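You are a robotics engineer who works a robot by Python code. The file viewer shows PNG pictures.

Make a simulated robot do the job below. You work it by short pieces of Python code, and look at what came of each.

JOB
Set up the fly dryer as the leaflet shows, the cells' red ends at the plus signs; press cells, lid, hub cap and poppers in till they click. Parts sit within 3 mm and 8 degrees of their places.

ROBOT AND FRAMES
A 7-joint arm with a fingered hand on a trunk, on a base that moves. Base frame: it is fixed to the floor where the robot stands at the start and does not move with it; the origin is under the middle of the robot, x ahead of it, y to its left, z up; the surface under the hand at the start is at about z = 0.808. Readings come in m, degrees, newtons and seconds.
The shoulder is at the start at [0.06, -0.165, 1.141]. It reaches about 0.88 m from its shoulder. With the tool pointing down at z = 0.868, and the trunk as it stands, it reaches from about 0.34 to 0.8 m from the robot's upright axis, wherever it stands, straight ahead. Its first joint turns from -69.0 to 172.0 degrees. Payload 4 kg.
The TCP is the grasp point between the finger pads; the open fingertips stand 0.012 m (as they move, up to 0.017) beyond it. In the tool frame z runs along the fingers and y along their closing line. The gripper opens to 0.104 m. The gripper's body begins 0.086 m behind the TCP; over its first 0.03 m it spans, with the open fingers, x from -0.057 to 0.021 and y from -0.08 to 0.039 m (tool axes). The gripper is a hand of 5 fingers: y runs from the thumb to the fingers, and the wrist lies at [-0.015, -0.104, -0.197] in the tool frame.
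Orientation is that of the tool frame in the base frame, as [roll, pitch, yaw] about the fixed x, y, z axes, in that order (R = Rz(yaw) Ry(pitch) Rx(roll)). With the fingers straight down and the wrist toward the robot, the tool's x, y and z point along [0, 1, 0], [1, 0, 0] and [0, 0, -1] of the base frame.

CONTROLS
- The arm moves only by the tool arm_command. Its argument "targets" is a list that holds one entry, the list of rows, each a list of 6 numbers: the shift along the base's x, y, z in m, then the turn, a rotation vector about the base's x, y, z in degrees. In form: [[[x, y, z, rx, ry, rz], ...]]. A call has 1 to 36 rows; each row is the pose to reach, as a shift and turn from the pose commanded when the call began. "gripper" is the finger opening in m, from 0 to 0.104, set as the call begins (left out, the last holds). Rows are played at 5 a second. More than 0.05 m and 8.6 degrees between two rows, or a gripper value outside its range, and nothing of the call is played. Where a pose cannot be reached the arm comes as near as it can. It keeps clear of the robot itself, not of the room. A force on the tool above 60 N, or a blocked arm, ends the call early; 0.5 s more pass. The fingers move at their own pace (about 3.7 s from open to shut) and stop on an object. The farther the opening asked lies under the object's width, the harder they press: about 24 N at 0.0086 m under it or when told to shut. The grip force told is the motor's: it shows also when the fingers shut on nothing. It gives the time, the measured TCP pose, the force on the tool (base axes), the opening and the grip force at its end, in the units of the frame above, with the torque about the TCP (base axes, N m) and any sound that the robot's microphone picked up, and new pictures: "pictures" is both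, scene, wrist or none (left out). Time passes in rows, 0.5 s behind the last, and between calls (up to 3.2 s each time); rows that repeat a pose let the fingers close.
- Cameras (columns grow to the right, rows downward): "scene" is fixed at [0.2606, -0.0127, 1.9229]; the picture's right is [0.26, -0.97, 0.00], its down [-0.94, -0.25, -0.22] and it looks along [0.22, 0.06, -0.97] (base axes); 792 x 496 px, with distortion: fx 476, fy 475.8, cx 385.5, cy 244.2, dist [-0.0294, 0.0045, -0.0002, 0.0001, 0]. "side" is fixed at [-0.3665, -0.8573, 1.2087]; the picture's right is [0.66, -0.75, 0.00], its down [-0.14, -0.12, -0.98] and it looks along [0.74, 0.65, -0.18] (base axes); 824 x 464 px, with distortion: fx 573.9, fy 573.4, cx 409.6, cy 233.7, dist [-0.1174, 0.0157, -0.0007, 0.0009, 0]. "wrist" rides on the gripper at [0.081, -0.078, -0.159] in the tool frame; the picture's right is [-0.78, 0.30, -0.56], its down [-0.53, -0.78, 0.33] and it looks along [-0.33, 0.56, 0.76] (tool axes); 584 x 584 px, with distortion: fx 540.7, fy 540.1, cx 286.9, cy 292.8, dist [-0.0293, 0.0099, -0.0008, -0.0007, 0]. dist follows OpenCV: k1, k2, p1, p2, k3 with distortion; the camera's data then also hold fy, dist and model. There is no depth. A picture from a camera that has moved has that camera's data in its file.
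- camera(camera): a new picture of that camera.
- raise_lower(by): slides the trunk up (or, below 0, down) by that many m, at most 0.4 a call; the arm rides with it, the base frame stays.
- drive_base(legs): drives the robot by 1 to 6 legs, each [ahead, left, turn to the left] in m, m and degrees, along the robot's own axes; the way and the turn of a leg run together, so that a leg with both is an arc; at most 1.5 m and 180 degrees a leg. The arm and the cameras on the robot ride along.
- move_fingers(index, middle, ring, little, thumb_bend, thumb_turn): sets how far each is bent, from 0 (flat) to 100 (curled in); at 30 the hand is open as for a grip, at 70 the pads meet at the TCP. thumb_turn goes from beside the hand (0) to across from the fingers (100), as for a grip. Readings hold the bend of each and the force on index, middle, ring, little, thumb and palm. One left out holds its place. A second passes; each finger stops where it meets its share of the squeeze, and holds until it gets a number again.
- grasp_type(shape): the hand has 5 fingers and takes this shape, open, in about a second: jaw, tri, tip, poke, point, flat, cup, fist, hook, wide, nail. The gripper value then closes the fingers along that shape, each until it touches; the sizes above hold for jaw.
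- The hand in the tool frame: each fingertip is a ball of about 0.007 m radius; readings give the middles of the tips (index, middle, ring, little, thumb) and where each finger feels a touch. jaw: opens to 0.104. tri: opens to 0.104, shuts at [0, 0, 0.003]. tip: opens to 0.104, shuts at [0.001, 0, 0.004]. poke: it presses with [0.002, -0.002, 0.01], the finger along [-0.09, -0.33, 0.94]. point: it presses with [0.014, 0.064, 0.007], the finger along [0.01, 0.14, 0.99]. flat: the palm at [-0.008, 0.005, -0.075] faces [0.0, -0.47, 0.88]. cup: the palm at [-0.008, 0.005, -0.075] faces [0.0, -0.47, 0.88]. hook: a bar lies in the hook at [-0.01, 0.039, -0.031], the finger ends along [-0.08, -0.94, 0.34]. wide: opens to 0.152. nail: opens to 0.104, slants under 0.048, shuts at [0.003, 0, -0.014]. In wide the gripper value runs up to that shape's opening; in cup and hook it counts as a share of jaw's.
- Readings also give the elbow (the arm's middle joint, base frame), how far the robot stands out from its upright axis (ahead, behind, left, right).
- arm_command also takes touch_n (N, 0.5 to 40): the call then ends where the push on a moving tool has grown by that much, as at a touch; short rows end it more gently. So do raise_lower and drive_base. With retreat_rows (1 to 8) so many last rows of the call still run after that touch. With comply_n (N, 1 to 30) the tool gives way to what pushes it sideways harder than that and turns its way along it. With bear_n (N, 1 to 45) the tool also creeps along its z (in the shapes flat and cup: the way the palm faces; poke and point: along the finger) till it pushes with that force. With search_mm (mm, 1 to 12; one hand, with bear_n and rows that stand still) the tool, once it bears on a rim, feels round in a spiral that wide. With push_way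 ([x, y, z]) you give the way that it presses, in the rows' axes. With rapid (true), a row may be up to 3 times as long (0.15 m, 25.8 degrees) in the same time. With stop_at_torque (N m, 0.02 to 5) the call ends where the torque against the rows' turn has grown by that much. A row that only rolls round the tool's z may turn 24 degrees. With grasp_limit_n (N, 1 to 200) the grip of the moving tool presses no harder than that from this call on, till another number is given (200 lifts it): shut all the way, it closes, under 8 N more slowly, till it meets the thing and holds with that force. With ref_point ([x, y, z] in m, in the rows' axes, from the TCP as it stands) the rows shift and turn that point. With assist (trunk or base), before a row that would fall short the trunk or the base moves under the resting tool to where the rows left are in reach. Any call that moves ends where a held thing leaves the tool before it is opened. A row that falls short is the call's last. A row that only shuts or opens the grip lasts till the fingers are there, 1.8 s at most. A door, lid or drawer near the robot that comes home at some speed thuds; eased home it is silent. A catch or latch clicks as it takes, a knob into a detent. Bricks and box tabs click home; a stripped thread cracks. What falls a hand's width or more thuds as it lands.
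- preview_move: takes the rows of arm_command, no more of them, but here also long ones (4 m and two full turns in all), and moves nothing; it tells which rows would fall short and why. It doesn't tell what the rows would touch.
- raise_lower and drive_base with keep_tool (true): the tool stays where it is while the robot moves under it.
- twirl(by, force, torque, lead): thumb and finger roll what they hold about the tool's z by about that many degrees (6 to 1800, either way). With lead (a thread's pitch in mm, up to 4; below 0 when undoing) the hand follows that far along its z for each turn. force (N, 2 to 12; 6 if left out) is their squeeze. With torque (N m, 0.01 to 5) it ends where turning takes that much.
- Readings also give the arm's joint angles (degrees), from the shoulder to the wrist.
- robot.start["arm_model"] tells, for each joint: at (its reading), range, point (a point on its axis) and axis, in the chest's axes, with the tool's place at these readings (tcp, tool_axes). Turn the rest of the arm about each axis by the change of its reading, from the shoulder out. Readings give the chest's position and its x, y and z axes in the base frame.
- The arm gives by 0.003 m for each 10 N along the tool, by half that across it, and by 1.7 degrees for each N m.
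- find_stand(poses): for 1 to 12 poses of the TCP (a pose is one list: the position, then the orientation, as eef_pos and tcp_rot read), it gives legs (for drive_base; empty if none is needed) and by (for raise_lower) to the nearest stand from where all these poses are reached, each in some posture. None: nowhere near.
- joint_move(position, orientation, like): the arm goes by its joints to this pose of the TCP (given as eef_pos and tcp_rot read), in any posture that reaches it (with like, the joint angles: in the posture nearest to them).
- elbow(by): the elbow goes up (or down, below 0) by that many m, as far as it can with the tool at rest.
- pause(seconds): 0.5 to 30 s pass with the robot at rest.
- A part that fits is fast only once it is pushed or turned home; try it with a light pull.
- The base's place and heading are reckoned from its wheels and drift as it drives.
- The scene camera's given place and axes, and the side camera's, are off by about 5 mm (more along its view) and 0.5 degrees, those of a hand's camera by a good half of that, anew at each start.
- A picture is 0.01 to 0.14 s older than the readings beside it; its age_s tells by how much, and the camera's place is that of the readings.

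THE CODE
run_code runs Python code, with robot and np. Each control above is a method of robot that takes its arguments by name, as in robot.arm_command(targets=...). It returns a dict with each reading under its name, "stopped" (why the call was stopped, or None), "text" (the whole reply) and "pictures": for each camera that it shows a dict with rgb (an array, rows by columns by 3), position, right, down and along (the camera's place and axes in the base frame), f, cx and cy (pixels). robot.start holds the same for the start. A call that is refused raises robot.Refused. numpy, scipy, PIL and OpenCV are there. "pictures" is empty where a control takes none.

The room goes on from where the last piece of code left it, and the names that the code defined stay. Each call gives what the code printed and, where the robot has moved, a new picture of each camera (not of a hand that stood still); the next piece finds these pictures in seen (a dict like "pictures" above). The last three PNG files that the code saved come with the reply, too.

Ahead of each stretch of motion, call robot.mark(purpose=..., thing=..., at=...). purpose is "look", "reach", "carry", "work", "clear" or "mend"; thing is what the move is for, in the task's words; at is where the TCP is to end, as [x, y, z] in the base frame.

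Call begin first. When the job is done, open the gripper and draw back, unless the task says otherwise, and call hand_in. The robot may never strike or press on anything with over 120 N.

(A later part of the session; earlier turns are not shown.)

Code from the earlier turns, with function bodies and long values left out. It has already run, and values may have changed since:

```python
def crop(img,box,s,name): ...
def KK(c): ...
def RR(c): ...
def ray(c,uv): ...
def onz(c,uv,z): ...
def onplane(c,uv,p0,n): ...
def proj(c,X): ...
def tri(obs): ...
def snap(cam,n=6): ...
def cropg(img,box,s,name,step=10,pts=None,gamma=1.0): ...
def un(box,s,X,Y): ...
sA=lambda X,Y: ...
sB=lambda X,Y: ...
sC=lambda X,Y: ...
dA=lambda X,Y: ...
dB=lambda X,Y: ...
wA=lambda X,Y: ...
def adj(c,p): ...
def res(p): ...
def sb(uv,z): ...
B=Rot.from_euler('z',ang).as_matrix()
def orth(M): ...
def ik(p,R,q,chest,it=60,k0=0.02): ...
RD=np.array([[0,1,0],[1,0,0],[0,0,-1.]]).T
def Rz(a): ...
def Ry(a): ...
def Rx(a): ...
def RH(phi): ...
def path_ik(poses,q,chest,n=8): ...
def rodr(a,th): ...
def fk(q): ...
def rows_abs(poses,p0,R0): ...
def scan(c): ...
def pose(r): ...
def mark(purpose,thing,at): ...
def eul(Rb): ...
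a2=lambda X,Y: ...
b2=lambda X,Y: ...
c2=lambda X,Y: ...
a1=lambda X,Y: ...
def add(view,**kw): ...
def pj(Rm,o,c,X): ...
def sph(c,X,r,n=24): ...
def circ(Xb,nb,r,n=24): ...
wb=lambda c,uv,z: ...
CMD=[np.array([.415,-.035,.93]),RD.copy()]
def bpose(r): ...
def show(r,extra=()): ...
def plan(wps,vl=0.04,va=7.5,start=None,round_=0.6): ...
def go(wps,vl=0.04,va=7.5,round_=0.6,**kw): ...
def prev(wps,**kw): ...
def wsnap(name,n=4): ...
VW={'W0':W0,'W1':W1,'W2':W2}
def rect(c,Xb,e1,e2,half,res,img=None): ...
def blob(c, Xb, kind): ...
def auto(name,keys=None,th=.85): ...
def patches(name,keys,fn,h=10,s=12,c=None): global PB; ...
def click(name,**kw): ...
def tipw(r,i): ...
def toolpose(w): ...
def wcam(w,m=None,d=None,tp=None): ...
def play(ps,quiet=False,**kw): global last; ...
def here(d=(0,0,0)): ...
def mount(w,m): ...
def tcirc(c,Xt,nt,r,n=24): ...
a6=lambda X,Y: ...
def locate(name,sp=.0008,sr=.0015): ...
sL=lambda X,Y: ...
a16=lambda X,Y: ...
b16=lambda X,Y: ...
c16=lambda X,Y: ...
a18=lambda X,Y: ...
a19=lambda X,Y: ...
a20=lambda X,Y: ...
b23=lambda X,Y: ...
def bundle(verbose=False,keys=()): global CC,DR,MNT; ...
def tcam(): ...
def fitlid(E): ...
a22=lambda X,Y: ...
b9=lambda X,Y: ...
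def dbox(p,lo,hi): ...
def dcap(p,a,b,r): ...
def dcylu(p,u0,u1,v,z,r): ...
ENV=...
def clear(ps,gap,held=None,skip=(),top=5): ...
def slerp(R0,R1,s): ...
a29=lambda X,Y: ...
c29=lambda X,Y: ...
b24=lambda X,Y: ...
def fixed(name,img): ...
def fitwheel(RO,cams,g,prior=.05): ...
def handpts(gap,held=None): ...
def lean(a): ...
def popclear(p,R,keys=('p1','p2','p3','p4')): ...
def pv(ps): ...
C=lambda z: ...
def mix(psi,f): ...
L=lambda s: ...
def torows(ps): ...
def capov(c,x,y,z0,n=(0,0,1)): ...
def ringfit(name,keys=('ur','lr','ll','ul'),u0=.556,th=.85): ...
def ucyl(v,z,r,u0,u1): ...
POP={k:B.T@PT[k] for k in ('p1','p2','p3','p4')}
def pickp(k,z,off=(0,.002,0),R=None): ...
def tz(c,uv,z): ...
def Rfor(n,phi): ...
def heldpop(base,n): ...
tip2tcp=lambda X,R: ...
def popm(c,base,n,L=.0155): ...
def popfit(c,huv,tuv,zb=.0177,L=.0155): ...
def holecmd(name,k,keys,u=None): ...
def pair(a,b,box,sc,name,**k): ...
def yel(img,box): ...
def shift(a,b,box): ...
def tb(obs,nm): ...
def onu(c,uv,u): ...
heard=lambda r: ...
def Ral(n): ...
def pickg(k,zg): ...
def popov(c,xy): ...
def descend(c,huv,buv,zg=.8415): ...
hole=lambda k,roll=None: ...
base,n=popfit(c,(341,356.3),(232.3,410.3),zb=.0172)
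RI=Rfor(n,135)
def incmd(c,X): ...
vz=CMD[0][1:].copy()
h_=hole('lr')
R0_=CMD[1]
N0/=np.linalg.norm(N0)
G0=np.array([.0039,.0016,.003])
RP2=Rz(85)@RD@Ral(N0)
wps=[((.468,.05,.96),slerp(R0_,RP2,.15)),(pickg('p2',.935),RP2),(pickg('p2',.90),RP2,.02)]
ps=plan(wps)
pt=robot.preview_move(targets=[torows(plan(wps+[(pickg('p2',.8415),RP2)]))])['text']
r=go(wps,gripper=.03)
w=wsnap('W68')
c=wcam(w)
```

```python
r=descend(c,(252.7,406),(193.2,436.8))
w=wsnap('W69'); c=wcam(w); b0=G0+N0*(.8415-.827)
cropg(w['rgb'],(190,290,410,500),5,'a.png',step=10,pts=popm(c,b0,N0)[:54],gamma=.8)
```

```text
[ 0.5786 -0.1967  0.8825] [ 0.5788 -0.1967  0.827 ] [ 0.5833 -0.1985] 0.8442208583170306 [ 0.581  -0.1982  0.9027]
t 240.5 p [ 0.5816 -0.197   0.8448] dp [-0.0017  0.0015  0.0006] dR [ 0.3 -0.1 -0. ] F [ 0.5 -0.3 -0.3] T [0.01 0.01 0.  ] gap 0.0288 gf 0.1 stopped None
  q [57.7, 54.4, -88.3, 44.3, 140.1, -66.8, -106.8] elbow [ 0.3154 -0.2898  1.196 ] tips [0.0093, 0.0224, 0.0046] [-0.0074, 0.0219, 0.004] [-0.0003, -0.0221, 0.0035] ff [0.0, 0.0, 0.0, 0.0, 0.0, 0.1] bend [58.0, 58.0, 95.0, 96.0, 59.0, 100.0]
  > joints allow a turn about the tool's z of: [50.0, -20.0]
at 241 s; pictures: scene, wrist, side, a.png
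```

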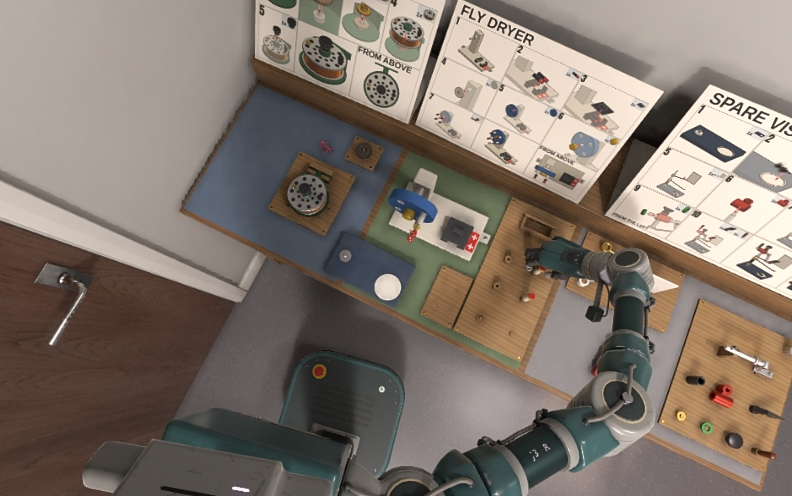

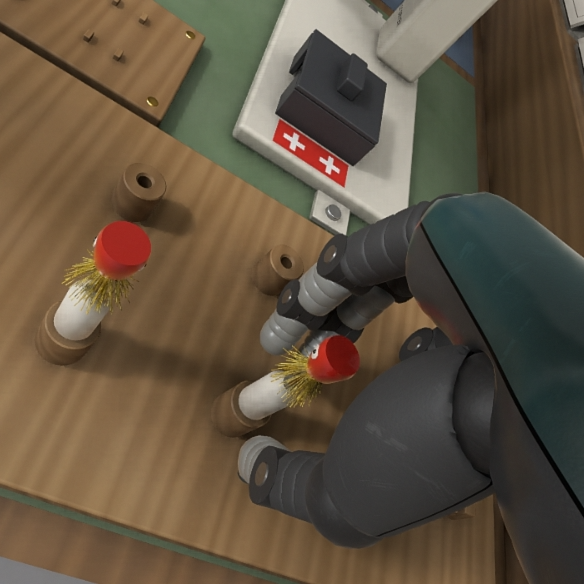

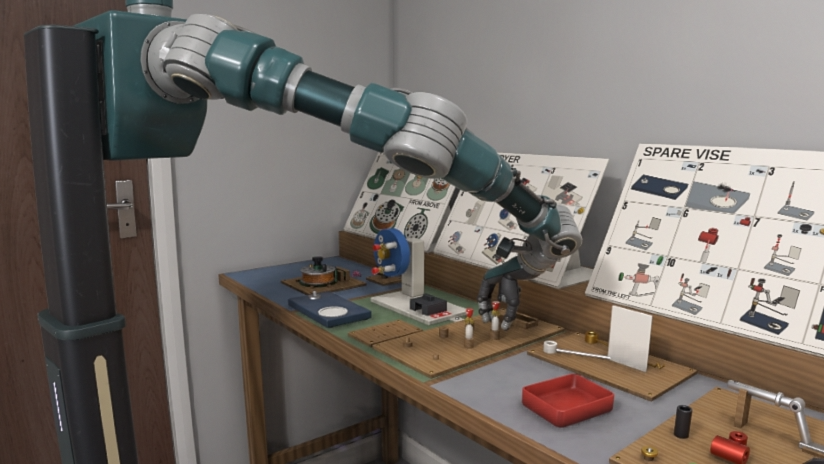

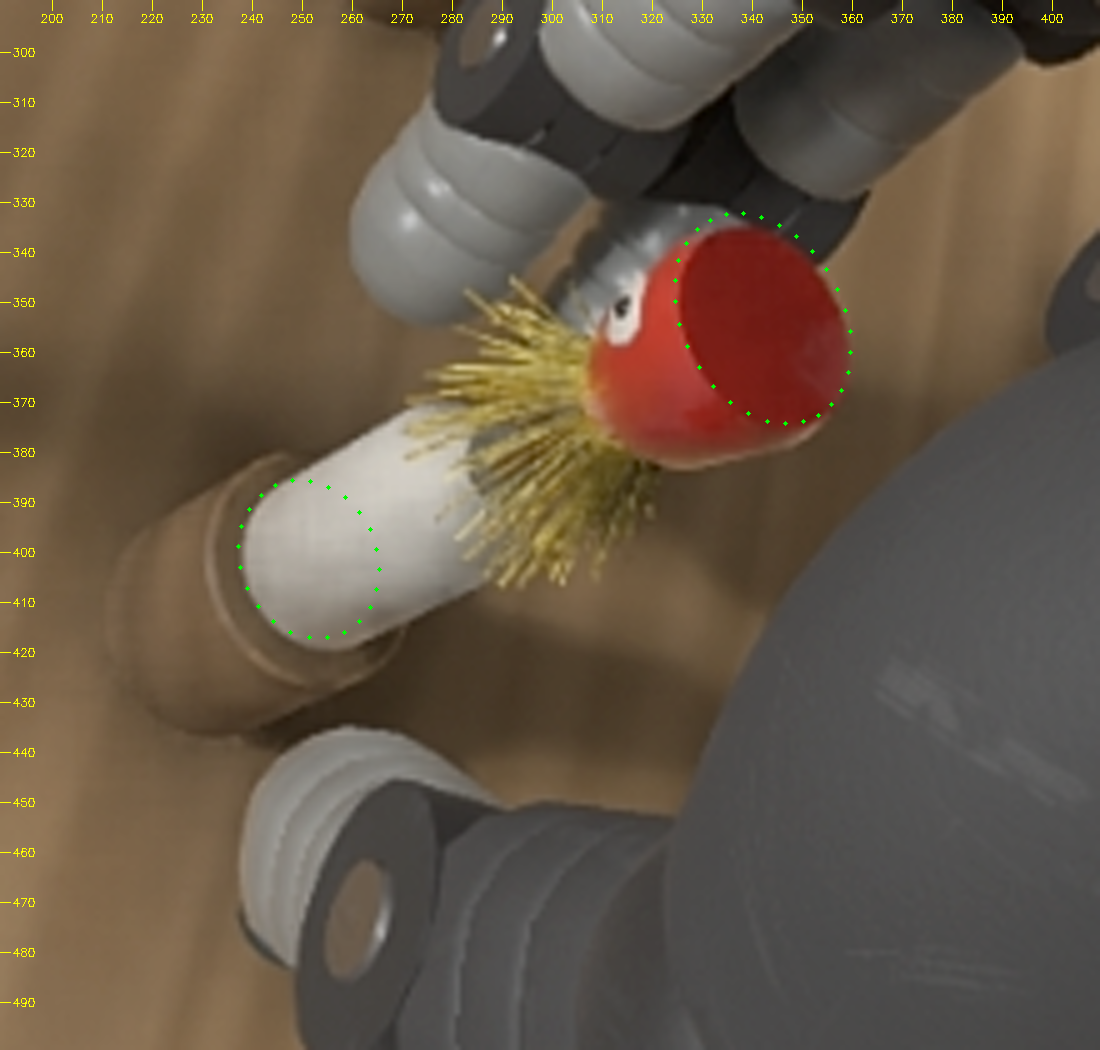

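```python
r=play([here()]*3,gripper=0,grasp_limit_n=20)
ff=r['finger forces']
if ff[0]>4 and ff[4]>4:
    mark('carry','popper',hole('ll')-[.017,0,0])
    r=go([(CMD[0]+[0,0,.016],RP2,.005),(CMD[0]+[0,0,.04],RP2,.012)],round_=.4)
w=wsnap('W70'); c=wcam(w)
cropg(w['rgb'],(210,310,390,450),6,'a.png',step=10,gamma=.8)
```

```text
t 242.8 p [ 0.5808 -0.1988  0.8445] dp [-0.0025 -0.0002  0.0003] dR [ 0.4  0.1 -0.2] F [-3.2  1.1  0.3] T [ 0.04  0.08 -0.03] gap 0.0001 gf 14.5 stopped None
  q [57.7, 54.2, -88.4, 43.9, 140.2, -67.0, -106.9] elbow [ 0.3176 -0.2868  1.1954] tips [0.0112, 0.0086, 0.0057] [-0.0095, 0.0004, 0.0011] [-0.0029, -0.0068, 0.0007] ff [16.6, 9.5, 0.0, 0.0, 11.7, 0.0] bend [65.0, 72.0, 100.0, 100.0, 68.0, 100.0]
  > mean force: [-0.6, 0.64, 0.27]
  > touch: [[0.0079, 0.006, 0.0049], [-0.0038, 0.0031, 0.0014], -, -, [-0.0024, -0.0008, 0.0031]]
  > joints allow a turn about the tool's z of: [50.0, -20.0]
t 244.7 p [ 0.5821 -0.1981  0.8849] dp [-0.0012  0.0004  0.0007] dR [ 0.3  0.  -0.2] F [0.3 0.2 0.2] T [0. 0. 0.] gap 0.0004 gf 14.2 stopped None
  q [61.2, 59.1, -87.7, 52.1, 137.1, -67.0, -101.3] elbow [ 0.3039 -0.3039  1.2191] tips [0.0112, 0.0086, 0.0057] [-0.0082, -0.0003, -0.0004] [-0.0029, -0.0078, 0.0018] ff [11.3, 0.1, 0.0, 0.1, 16.8, 0.1] bend [64.0, 73.0, 100.0, 100.0, 68.0, 100.0]
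  > touch: [[0.0084, 0.0065, 0.0045], -, -, -, [-0.0017, -0.0029, 0.0018]]
  > joints allow a turn about the tool's z of: [50.0, -40.0]
at 245 s; pictures: scene, wrist, side, a.png
```

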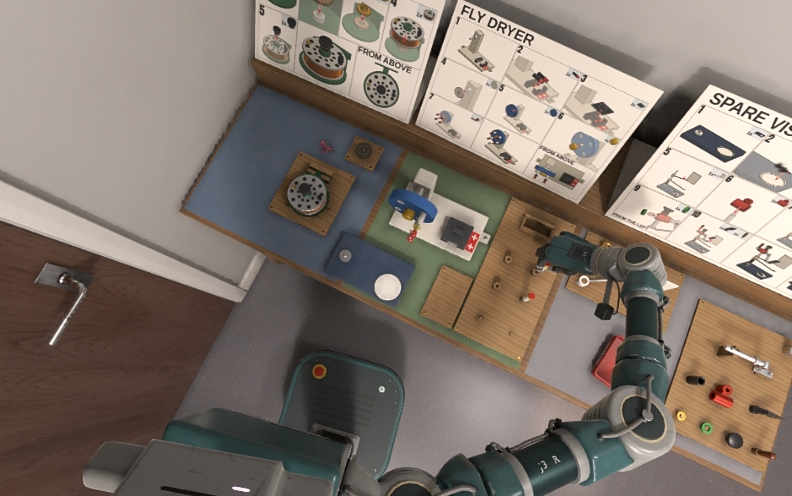

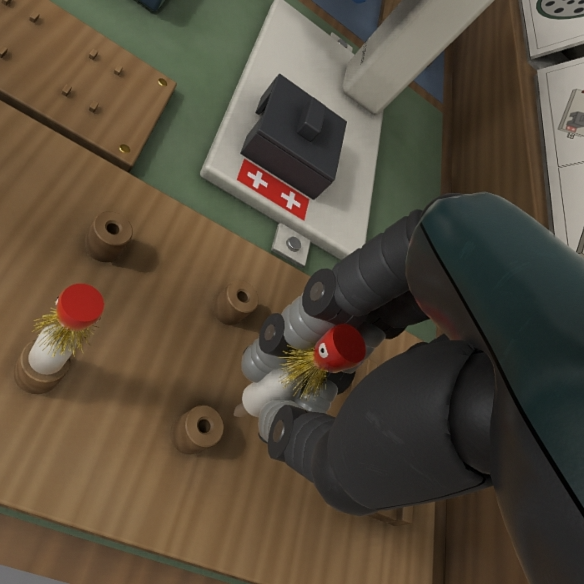

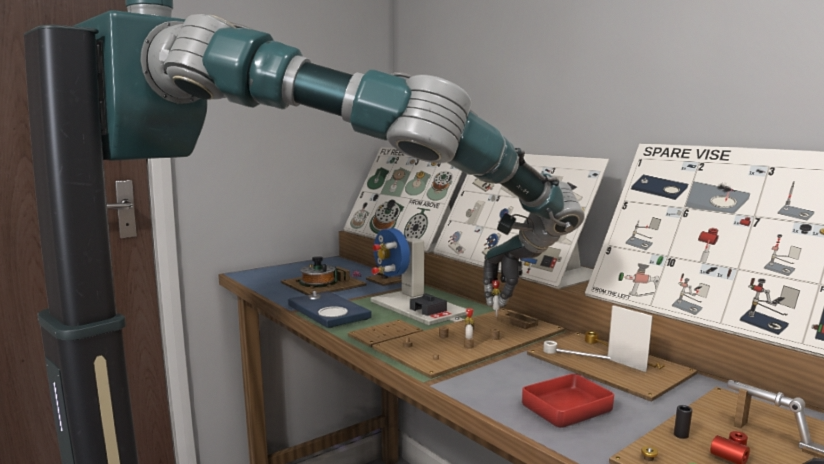

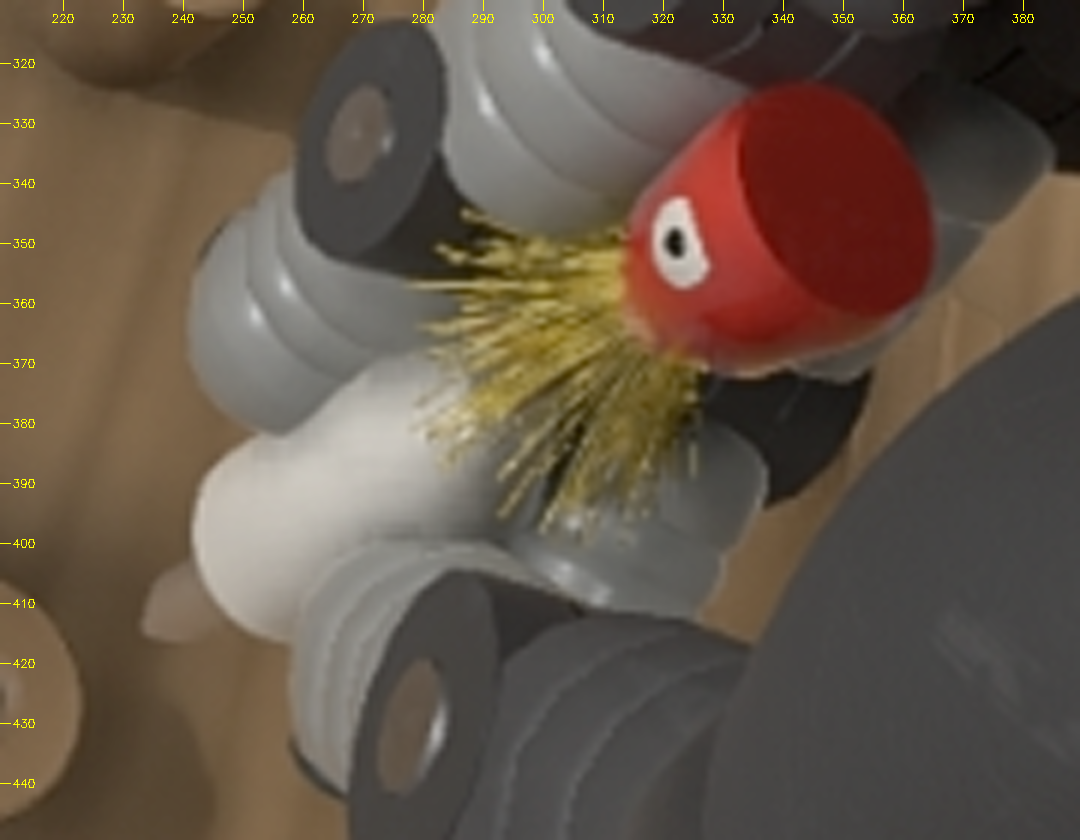

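```python
base,n=popfit(c,(348.8,343.5),(235,413.5),zb=.0177); T=base+.0155*n
ENV.pop('p2')
for phi in (90,97,105,112,120):
    R=Rfor(n,phi); p=tip2tcp(hole('ll')+[.0155,0,0],R); print(phi,end=' ')
    clear([(p,R)],.004,skip=('wheel',),top=3); clear([(p,R),(p-[.03,0,0],R),(p-[.06,0,0],R)],.02,skip=('wheel',),top=4)
RI=Rfor(n,100); ph=tip2tcp(hole('ll')-[.010,0,0],RI)
wps=[(CMD[0]+[-.008,.01,.045],RP2),((.455,0.0,.955),slerp(RP2,RI,.65)),(ph+[-.075,-.004,.006],RI),(ph,RI,.018)]
ps=plan(wps); clear(ps,.004,held=heldpop(base,n),top=7); prev(wps)
```

```text
base [0.0018 0.0016 0.0177] n [-0.0417 -0.1275  0.991 ] tilt 7.7 tip [ 0.0011 -0.0004  0.0331] at grip [0.0024 0.0035 0.0031]
90 clearance [('cap', (0.0128, 'thumbtip', 0)), ('m_lr', (0.0302, 'dip', 0)), ('visepin', (0.0341, 'palm', 0))]
clearance [('cap', (0.0108, 'thumbtip', 0)), ('visepin', (0.0228, 'mcp', 1)), ('m_lr', (0.0318, 'tip', 1)), ('m_ur', (0.042, 'thumbmcp', 0))]
97 clearance [('cap', (0.011, 'thumbip', 0)), ('m_lr', (0.0317, 'dip', 0)), ('m_ur', (0.0367, 'thumbmcp', 0))]
clearance [('cap', (0.0083, 'thumbtip', 0)), ('visepin', (0.0286, 'mcp', 1)), ('m_lr', (0.0336, 'tip', 1)), ('m_ur', (0.0361, 'thumbmcp', 0))]
105 clearance [('cap', (0.0089, 'thumbip', 0)), ('m_ur', (0.0307, 'thumbmcp', 0)), ('m_lr', (0.0328, 'tip', 0))]
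clearance [('cap', (0.0056, 'thumbtip', 0)), ('m_ur', (0.0294, 'thumbmcp', 0)), ('m_lr', (0.0356, 'tip', 0)), ('visepin', (0.0358, 'mcp', 1))]
112 clearance [('cap', (0.0072, 'thumbip', 0)), ('m_ur', (0.0256, 'thumbmcp', 0)), ('m_lr', (0.0337, 'tip', 0))]
clearance [('cap', (0.0033, 'thumbtip', 0)), ('m_ur', (0.0238, 'thumbmcp', 0)), ('m_lr', (0.0368, 'thumbip', 0)), ('visepin', (0.0393, 'pip', 2))]
120 clearance [('cap', (0.0056, 'thumbip', 0)), ('m_ur', (0.0202, 'thumbmcp', 0)), ('m_lr', (0.0325, 'thumbip', 0))]
clearance [('cap', (0.0009, 'thumbtip', 0)), ('m_ur', (0.0178, 'thumbmcp', 0)), ('m_lr', (0.0329, 'thumbip', 0)), ('visepin', (0.0398, 'pip', 2))]
clearance [('wheel', (0.0083, 'pin', 23)), ('cap', (0.019, 'thumbtip', 23)), ('m_lr', (0.0267, 'pin', 16)), ('m_ur', (0.0317, 'pin', 15)), ('visepin', (0.0319, 'mcp', 22)), ('bench', (0.0451, 'pin', 0)), ('vise', (0.0473, 'pip', 23))]
24 every row is in reach
fingertips at the last pose, as now bent (base frame): [[0.534, 0.05, 0.894], [0.534, 0.068, 0.907], [0.474, 0.096, 0.923], [0.472, 0.108, 0.926], [0.535, 0.059, 0.913]]
at 245 s; pictures: scene, wrist, side
```

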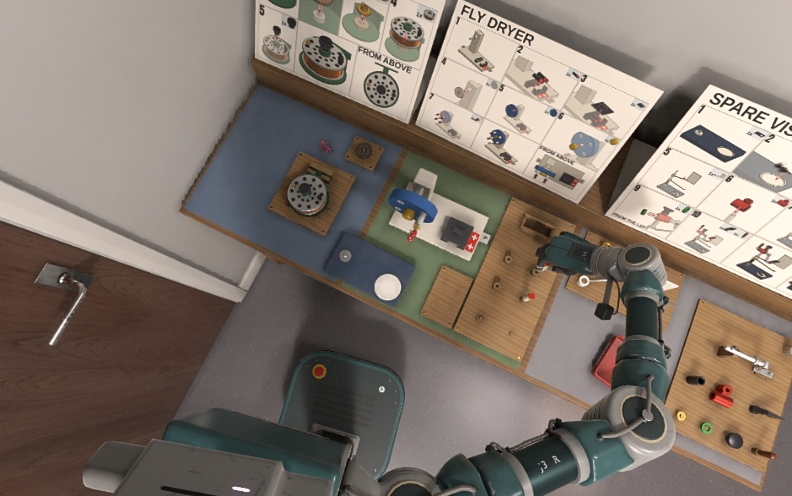

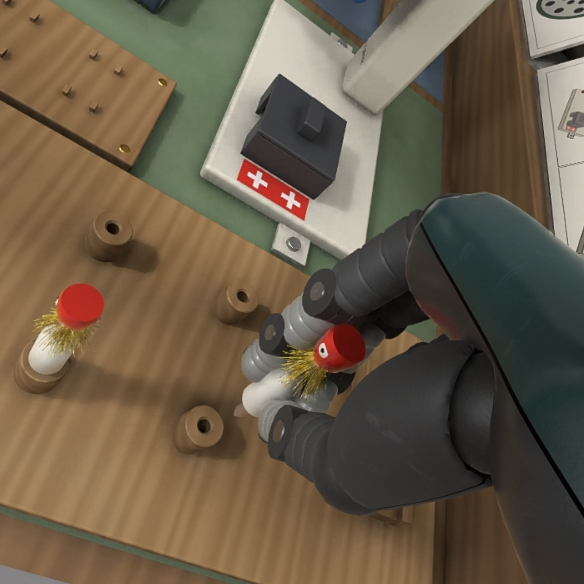

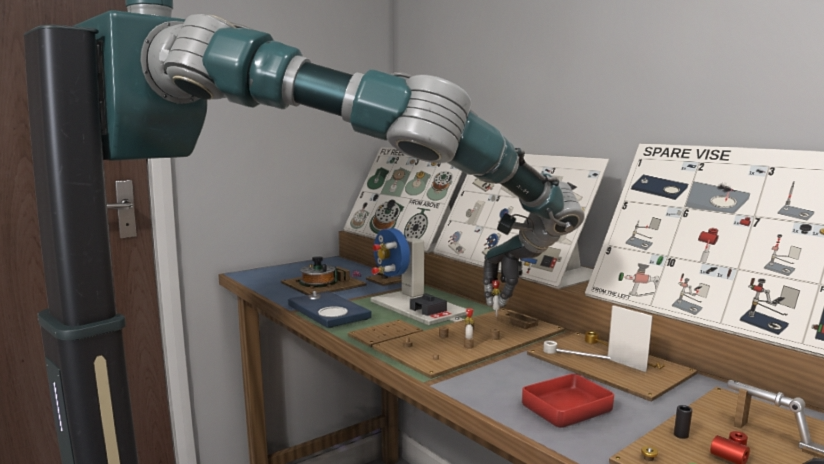

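```python
mark('carry','popper',tip2tcp(hole('ll')+[.0155,0,0],RI))
r=go(wps,grasp_limit_n=11)
w=wsnap('W71',6); c=wcam(w)
cropg(w['rgb'],(190,310,380,450),6,'a.png',step=10,gamma=.7,pts=popm(c,base,n))
x=ringfit('W71',th=.75)
```

```text
t 249.9 p [0.5114 0.1542 0.9059] dp [-0.002  -0.0004  0.0003] dR [ 0.2  0.3 -0. ] F [0.3 0.7 0.7] T [-0.02  0.03  0.02] gap 0.0009 gf 7.7 stopped None
  q [67.2, 23.6, -116.0, 108.0, 10.4, -80.1, -52.1] elbow [ 0.3952 -0.1243  1.1806] tips [0.0111, 0.0099, 0.006] [-0.0099, -0.0005, 0.0011] [-0.0029, -0.0078, 0.0018] ff [8.0, 0.0, 0.1, 0.0, 9.8, 0.1] bend [64.0, 72.0, 100.0, 100.0, 68.0, 100.0]
  > touch: [[0.0085, 0.0064, 0.0056], -, -, -, [-0.0024, -0.0023, 0.002]]
  > joints allow a turn about the tool's z of: [230.0, -100.0]
W71 ur [ 43.9 504.8] 0.6 (17, 50)
W71 lr [102.6 365.4] 0.51 (-31, 34)
W71 ll [224.6 420.8] 0.9 (-28, -28)
W71 ul [189.2 559.4] 0.96 (29, -24)
 wheel [0.5564 0.1239 0.9255] roll 6.05 sd [0.0005 0.0002 0.0002] cost 2.24 tool [0.5123 0.1541 0.9067] wheel-tool [ 0.044  -0.0302  0.0188]
at 250 s; pictures: scene, wrist, side, a.png
```

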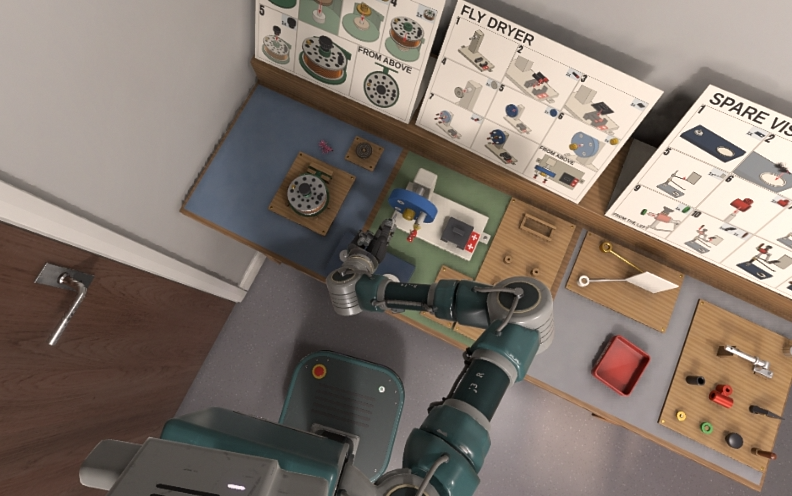

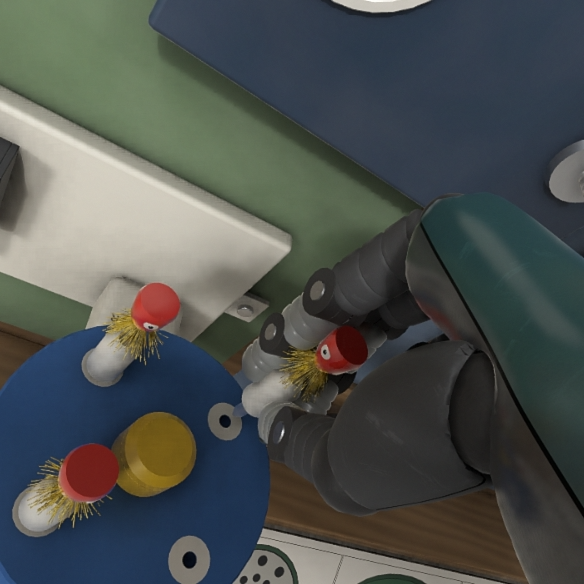

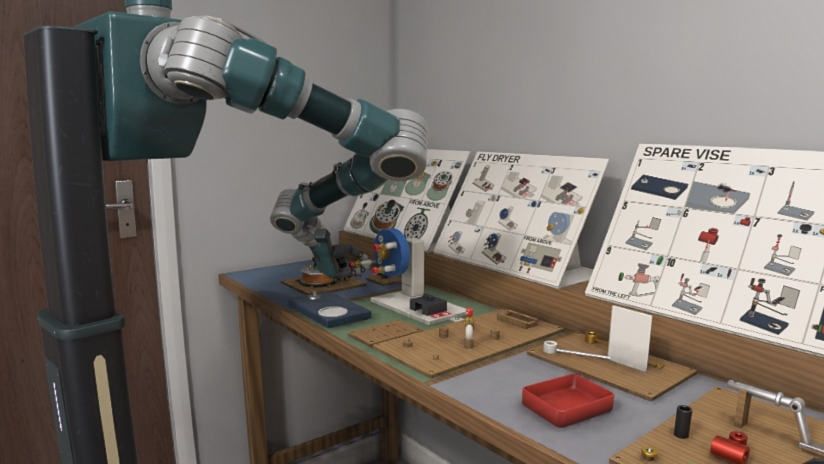

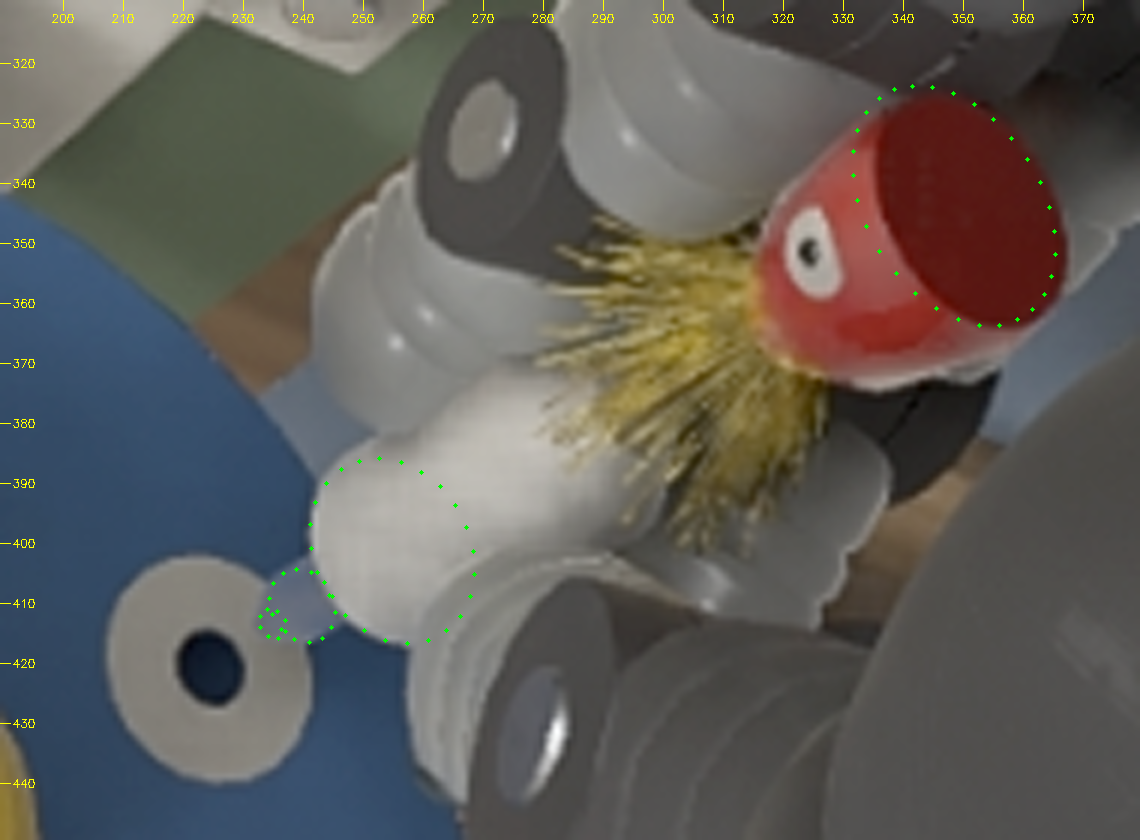

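```python
def insert(Hc):
    assert np.linalg.norm((tip2tcp(Hc,RI)-CMD[0])[1:])<.003
    ps=[(tip2tcp(Hc+[d,0,0],RI),RI) for d in (-.007,-.004,-.0015,.0005,.0025,.0045,.007,.0095,.012,.014,.0155,.0165)]
    return play(ps,touch_n=3.5)
base,n=popfit(c,(351.3,344.7),(234.6,413.4),zb=.0172); T=base+.0155*n; RI=Rfor(n,100)
Hc=incmd(c,onu(c,(224.5,420.8),x[0])); print('hole',Hc,'tcp at hole',tip2tcp(Hc,RI),CMD[0])
r=insert(Hc)
w=wsnap('W72',4); c=wcam(w)
cropg(w['rgb'],(190,310,380,450),6,'a.png',step=10,gamma=.7,pts=np.vstack([popm(c,base,n)[:54],tcirc(c,base,n,.008)])); print(CMD[0])
```

```text
base [0.0019 0.0013 0.0172] n [-0.0272 -0.1277  0.9914] tilt 7.5 tip [ 0.0015 -0.0006  0.0326] at grip [0.0023 0.0032 0.0031]
hole [0.5575 0.1541 0.9006] tcp at hole [0.5252 0.1558 0.9045] [0.5134 0.1546 0.9056]
t 253.1 p [0.5397 0.1568 0.9037] dp [-0.002   0.001  -0.0008] dR [ 0.1  0.6 -0.3] F [-2.2 -0.1 -2.1] T [-0.01  0.01 -0.01] gap 0.001 gf 7.4 stopped None
  q [68.3, 24.0, -115.2, 103.9, 11.8, -75.1, -54.4] elbow [ 0.4012 -0.1255  1.1827] tips [0.0111, 0.0099, 0.006] [-0.0099, -0.0005, 0.0011] [-0.0029, -0.0078, 0.0018] ff [8.2, 0.0, 0.1, 0.0, 9.7, 0.1] bend [64.0, 72.0, 100.0, 100.0, 68.0, 100.0]
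  > touch: [[0.0073, 0.0049, 0.0051], -, -, -, [-0.0015, -0.0028, 0.0023]]
  > joints allow a turn about the tool's z of: [230.0, -100.0]
  > heard: snap
[0.5417 0.1558 0.9045]
at 253 s; pictures: scene, wrist, side, a.png
```

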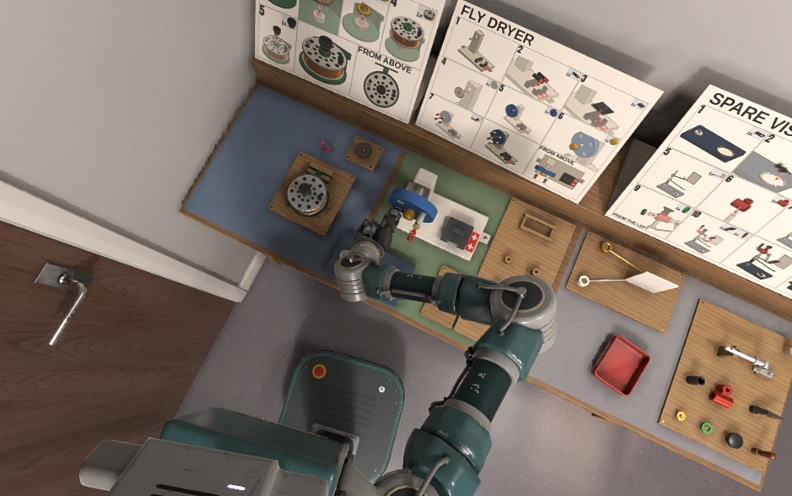

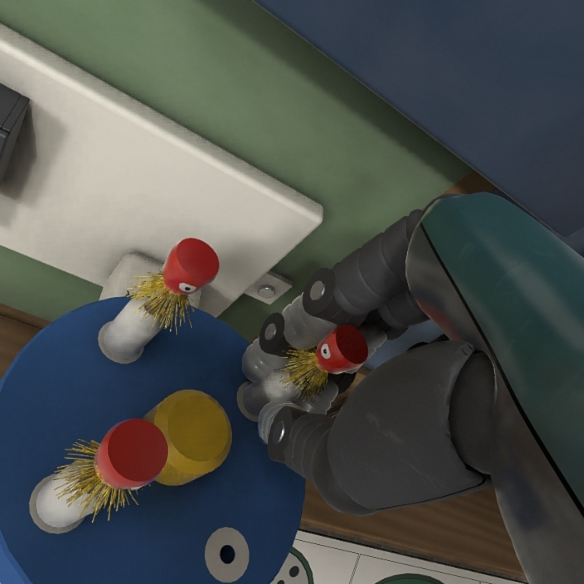

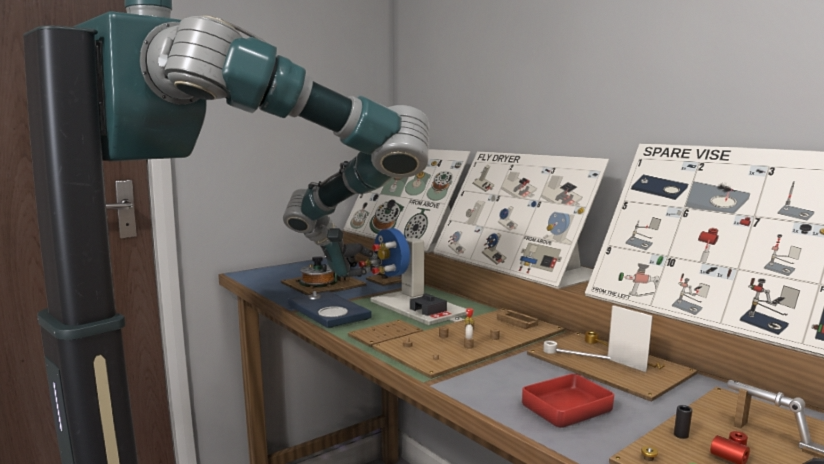

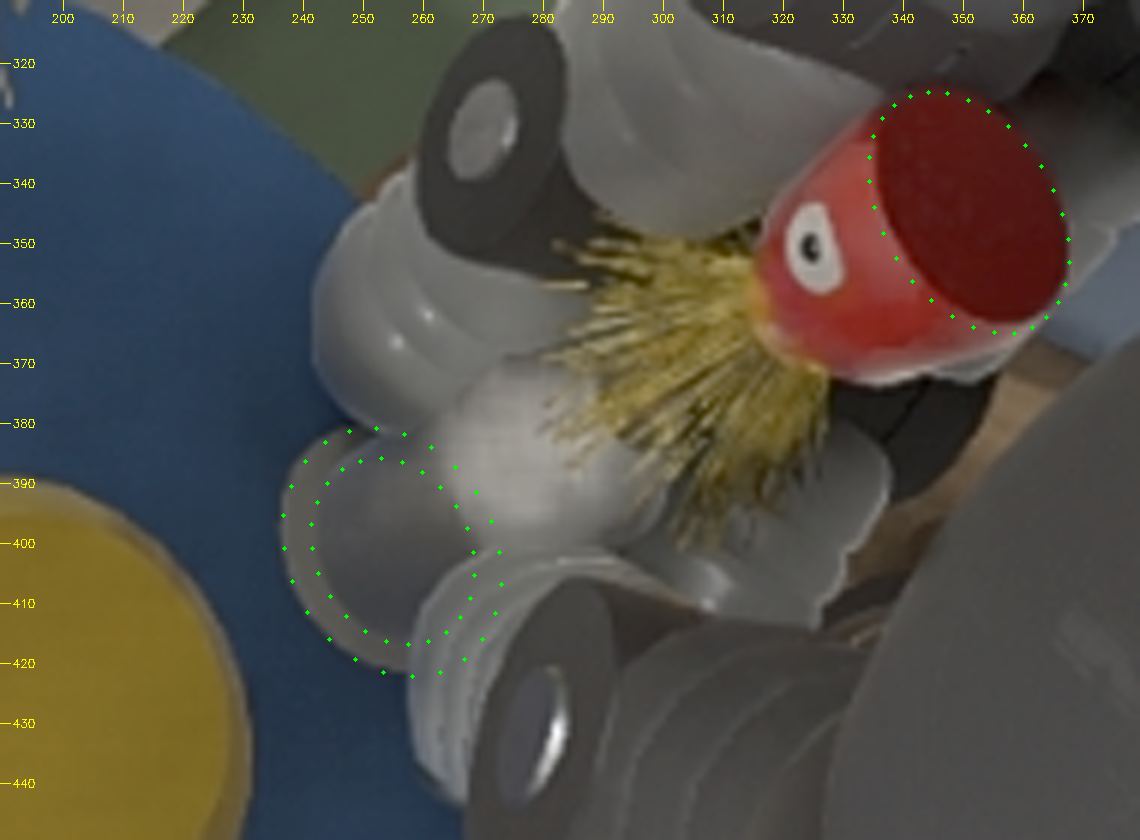

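```python
vz=CMD[0][1:]+[0,-.0006]
mark('work','popper',np.r_[.5384,vz])
r=play([(np.r_[u,vz],RI) for u in (.540,.5384,.5384,.5384)]); F=B.T@np.array(r['mean force']); print('mean F',F)
w=wsnap('W73',4); c=wcam(w)
cropg(w['rgb'],(190,310,380,450),6,'a.png',step=10,gamma=.7,pts=np.vstack([popm(c,base,n)[:54],tcirc(c,base,n,.008)]))
if F[0]>1.2 and not heard(r):
    vz=vz+(RI@np.array([0,.002,0]))[1:]
    mark('clear','popper',np.r_[.480,vz])
    r=play([here()]+plan([(np.r_[.529,vz],RI,.008),(np.r_[.480,vz],RI,.018)],round_=.4),gripper=.022)
    w=wsnap('W74',4); c=wcam(w); ringfit('W74')
```

```text
t 253.9 p [0.5373 0.1569 0.9032] dp [-0.0011  0.001  -0.0007] dR [ 0.2  0.5 -0.3] F [1.1 0.2 0.6] T [ 0.01 -0.02  0.  ] gap 0.001 gf 7.6 stopped None
  q [68.2, 24.0, -115.2, 104.3, 11.6, -75.5, -54.3] elbow [ 0.4002 -0.1262  1.1866] tips [0.0111, 0.0099, 0.006] [-0.0108, 0.0014, 0.0014] [-0.0029, -0.0078, 0.0018] ff [8.0, 0.0, 0.0, 0.0, 9.6, 0.0] bend [64.0, 72.0, 100.0, 100.0, 68.0, 100.0]
  > mean force: [1.1, 0.01, -0.48]
  > touch: [[0.0079, 0.0053, 0.0046], -, -, -, [-0.0011, -0.0035, 0.002]]
  > joints allow a turn about the tool's z of: [230.0, -100.0]
mean F [ 1.0798  0.2099 -0.48  ]
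at 254 s; pictures: scene, wrist, side, a.png
```

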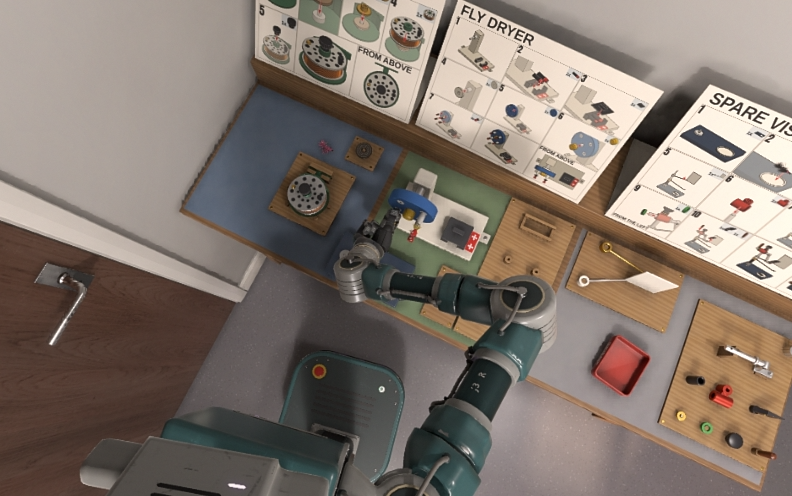

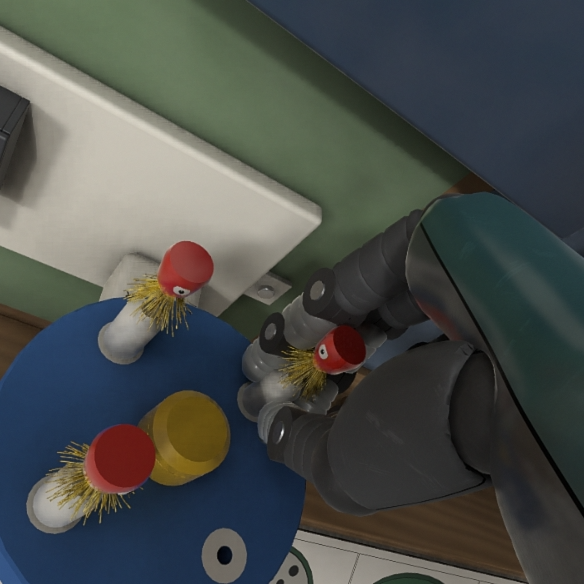

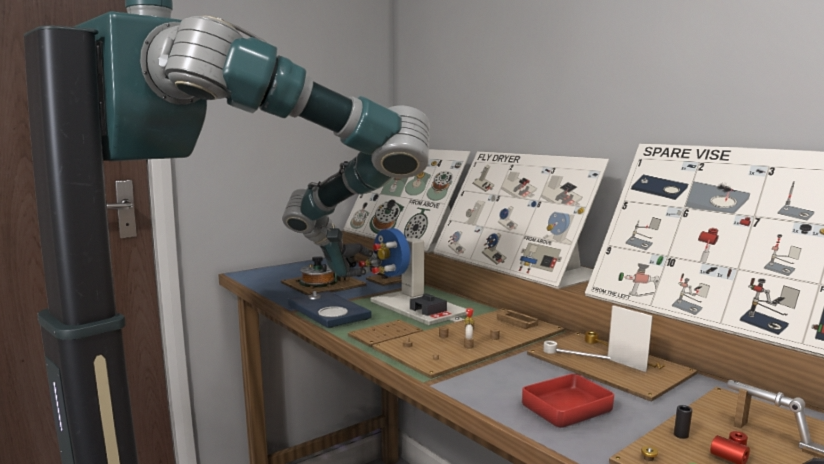

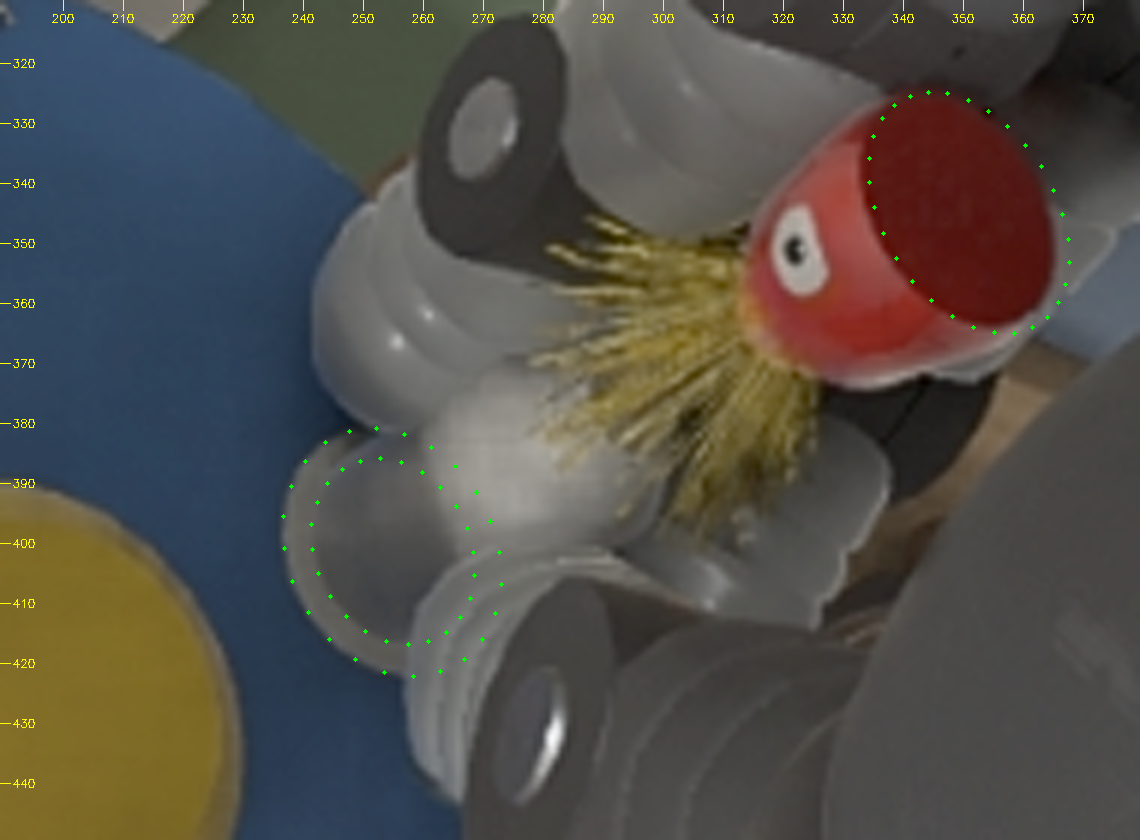

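```python
vz=vz+(RI@np.array([0,.002,0]))[1:]
mark('clear','popper',np.r_[.480,vz])
r=play([here()]+plan([(np.r_[.529,vz],RI,.008),(np.r_[.480,vz],RI,.018)],round_=.4),gripper=.022)
w=wsnap('W74',4); c=wcam(w); ringfit('W74')
cropg(w['rgb'],(0,260,330,584),3,'b.png',step=20,gamma=.7)
h_=hole('ll'); ENV['m_ll']=ucyl(h_[1],h_[2],.009,.500,.557)
R0_=CMD[1]; N0=np.array([-.045,-.08,1]); N0/=np.linalg.norm(N0); G0=np.array([.0039,.0022,.003]); RP2=Rz(105)@RD@Ral(N0)
wps=[((.458,.125,.935),slerp(R0_,RP2,.08)),((.462,.03,.95),slerp(R0_,RP2,.35)),(pickg('p4',.935),RP2),(pickg('p4',.90),RP2,.02)]
ps=plan(wps); clear(ps,.03)
pt=robot.preview_move(targets=[torows(plan(wps+[(pickg('p4',.8415),RP2)]))])['text']; print(pt)
```

```text
t 256.7 p [0.4776 0.1559 0.9041] dp [-0.0024 -0.0003  0.0021] dR [ 0.   0.1 -0.2] F [ 0.4 -0.  -0.1] T [-0.02  0.03 -0.01] gap 0.024 gf 0.1 stopped None
  q [65.1, 22.4, -117.5, 111.3, 7.7, -84.9, -50.0] elbow [ 0.3935 -0.1151  1.1672] tips [0.0092, 0.0177, 0.0041] [-0.0094, 0.0182, 0.0044] [-0.0008, -0.0197, 0.0027] ff [0.0, 0.0, 0.0, 0.0, 0.0, 0.0] bend [61.0, 62.0, 95.0, 96.0, 60.0, 100.0]
  > joints allow a turn about the tool's z of: [240.0, -90.0]
W74 ur [ 19.4 528.9] 0.57 (-4, 42)
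W74 lr [ 65.5 396.8] 0.53 (-7, 24)
W74 ll [191.7 432.6] 0.49 (-50, 39)
W74 ul [148.5 569.1] 0.78 (23, -8)
Traceback (most recent call last):
  File "code138", line 4, in <module>
    w=wsnap('W74',4); c=wcam(w); ringfit('W74')
                                 ~~~~~~~^^^^^^^
  File "code88", line 7, in ringfit
    s=least_squares(f,[u0,SV,SZ,0],x_scale=.001); sd=np.sqrt(np.diag(np.linalg.inv(s.jac.T@s.jac)))
  File "code88", line 6, in <lambda>
    f=lambda x: np.r_[np.concatenate([proj(c,B@(x[:3]+Rx(np.degrees(x[3]))@np.array(HO[k])))[0]-uv for k,uv in O])/.25,x[3]/.05]
                      ~~~~~~~~~~~~~~^^^^^^^^^^^^^^^^^^^^^^^^^^^^^^^^^^^^^^^^^^^^^^^^^^^^^^^^^^^^^^^^^^^^^^^^^^^^^^
ValueError: need at least one array to concatenate
at 257 s; pictures: scene, wrist, side
```

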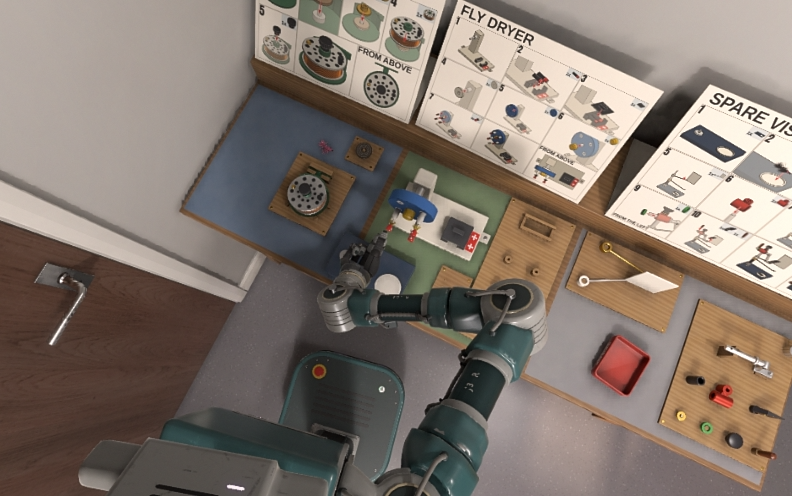

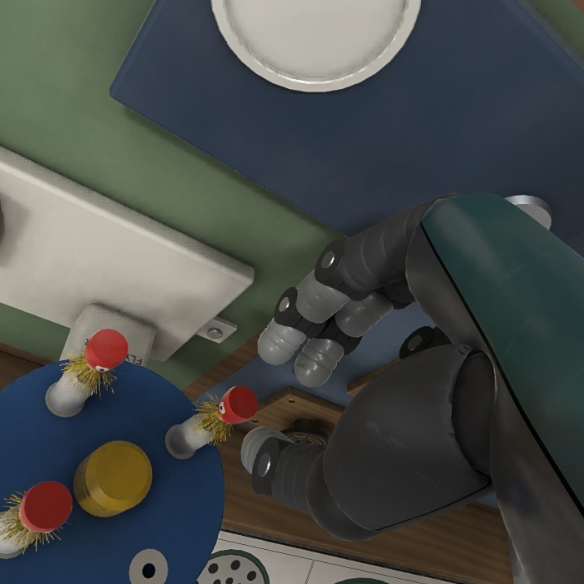

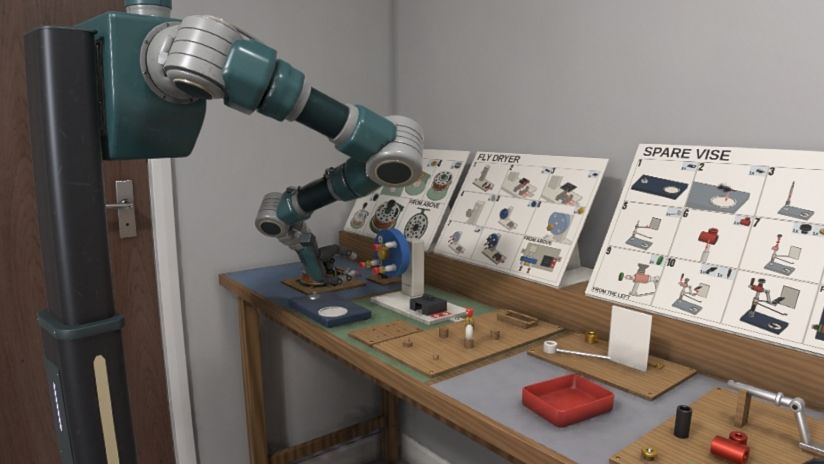

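```python
h_=hole('ll'); ENV['m_ll']=ucyl(h_[1],h_[2],.009,.500,.557)
R0_=CMD[1]; N0=np.array([-.045,-.07,1]); N0/=np.linalg.norm(N0); G0=np.array([.0039,.0022,.003]); RP2=Rz(105)@RD@Ral(N0)
wps=[((.458,.13,.925),slerp(R0_,RP2,.06)),((.462,.03,.95),slerp(R0_,RP2,.35)),(pickg('p4',.935),RP2),(pickg('p4',.90),RP2,.02)]
ps=plan(wps); clear(ps,.03)
mn=min(f(p+R@np.array(x))-r_ for p,R in ps for _,x,r_ in handpts(.03) for f in ENV.values())
pt=robot.preview_move(targets=[torows(plan(wps+[(pickg('p4',.8415),RP2)]))])['text']; print(pt)
assert pt.startswith('every row') and mn>.011
mark('reach','popper',pickg('p4',.8415))
r=go(wps,gripper=.03)
w=wsnap('W75'); c=wcam(w); VW['D75']=snap('side',10); VW['S75']=snap('scene',10)
cropg(w['rgb'],(150,330,330,500),6,'a.png',step=10,pts=popov(c,POP['p4'][:2]),gamma=.8)
print(proj(c,B@np.r_[POP['p4'][:2],.8825]),proj(c,B@np.r_[POP['p4'][:2],.827]),B.T@c['tool'][0]-CMD[0])
pair(VW['D55']['rgb'],VW['D75']['rgb'],(352,222,415,282),12,'b.png',step=5,gamma=.7)
```

```text
clearance [('m_ll', (0.0145, 'thumbtip', 0)), ('p4', (0.0155, 'thumbtip', 18)), ('m_ur', (0.023, 'thumbtip', 3)), ('visepin', (0.0356, 'litpip', 0)), ('m_lr', (0.0365, 'tip', 1))]
every row is in reach
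fingertips at the last pose, as now bent (base frame): [[0.456, -0.269, 0.842], [0.474, -0.267, 0.841], [0.495, -0.295, 0.897], [0.507, -0.296, 0.903], [0.468, -0.305, 0.84]]
t 260.8 p [ 0.5114 -0.1967  0.9008] dp [-0.0007  0.0005 -0.0019] dR [ 0.2  0.1 -0. ] F [-0.5  0.5 -1.1] T [ 0.01 -0.01 -0.04] gap 0.0311 gf 0.0 stopped None
  q [67.1, 66.4, -97.0, 66.5, 135.7, -73.0, -111.6] elbow [ 0.2828 -0.3323  1.2477] tips [0.0092, 0.0221, 0.0042] [-0.0083, 0.0212, 0.0041] [-0.0006, -0.0233, 0.0031] ff [0.1, 0.0, 0.0, 0.0, 0.0, 0.0] bend [58.0, 59.0, 95.0, 96.0, 58.0, 100.0]
  > joints allow a turn about the tool's z of: [60.0, -90.0]
[[253.3779 403.1854]] [[192.8735 435.8952]] [-0.0014 -0.0003 -0.0018]
at 261 s; pictures: scene, wrist, side, a.png, b.png
```

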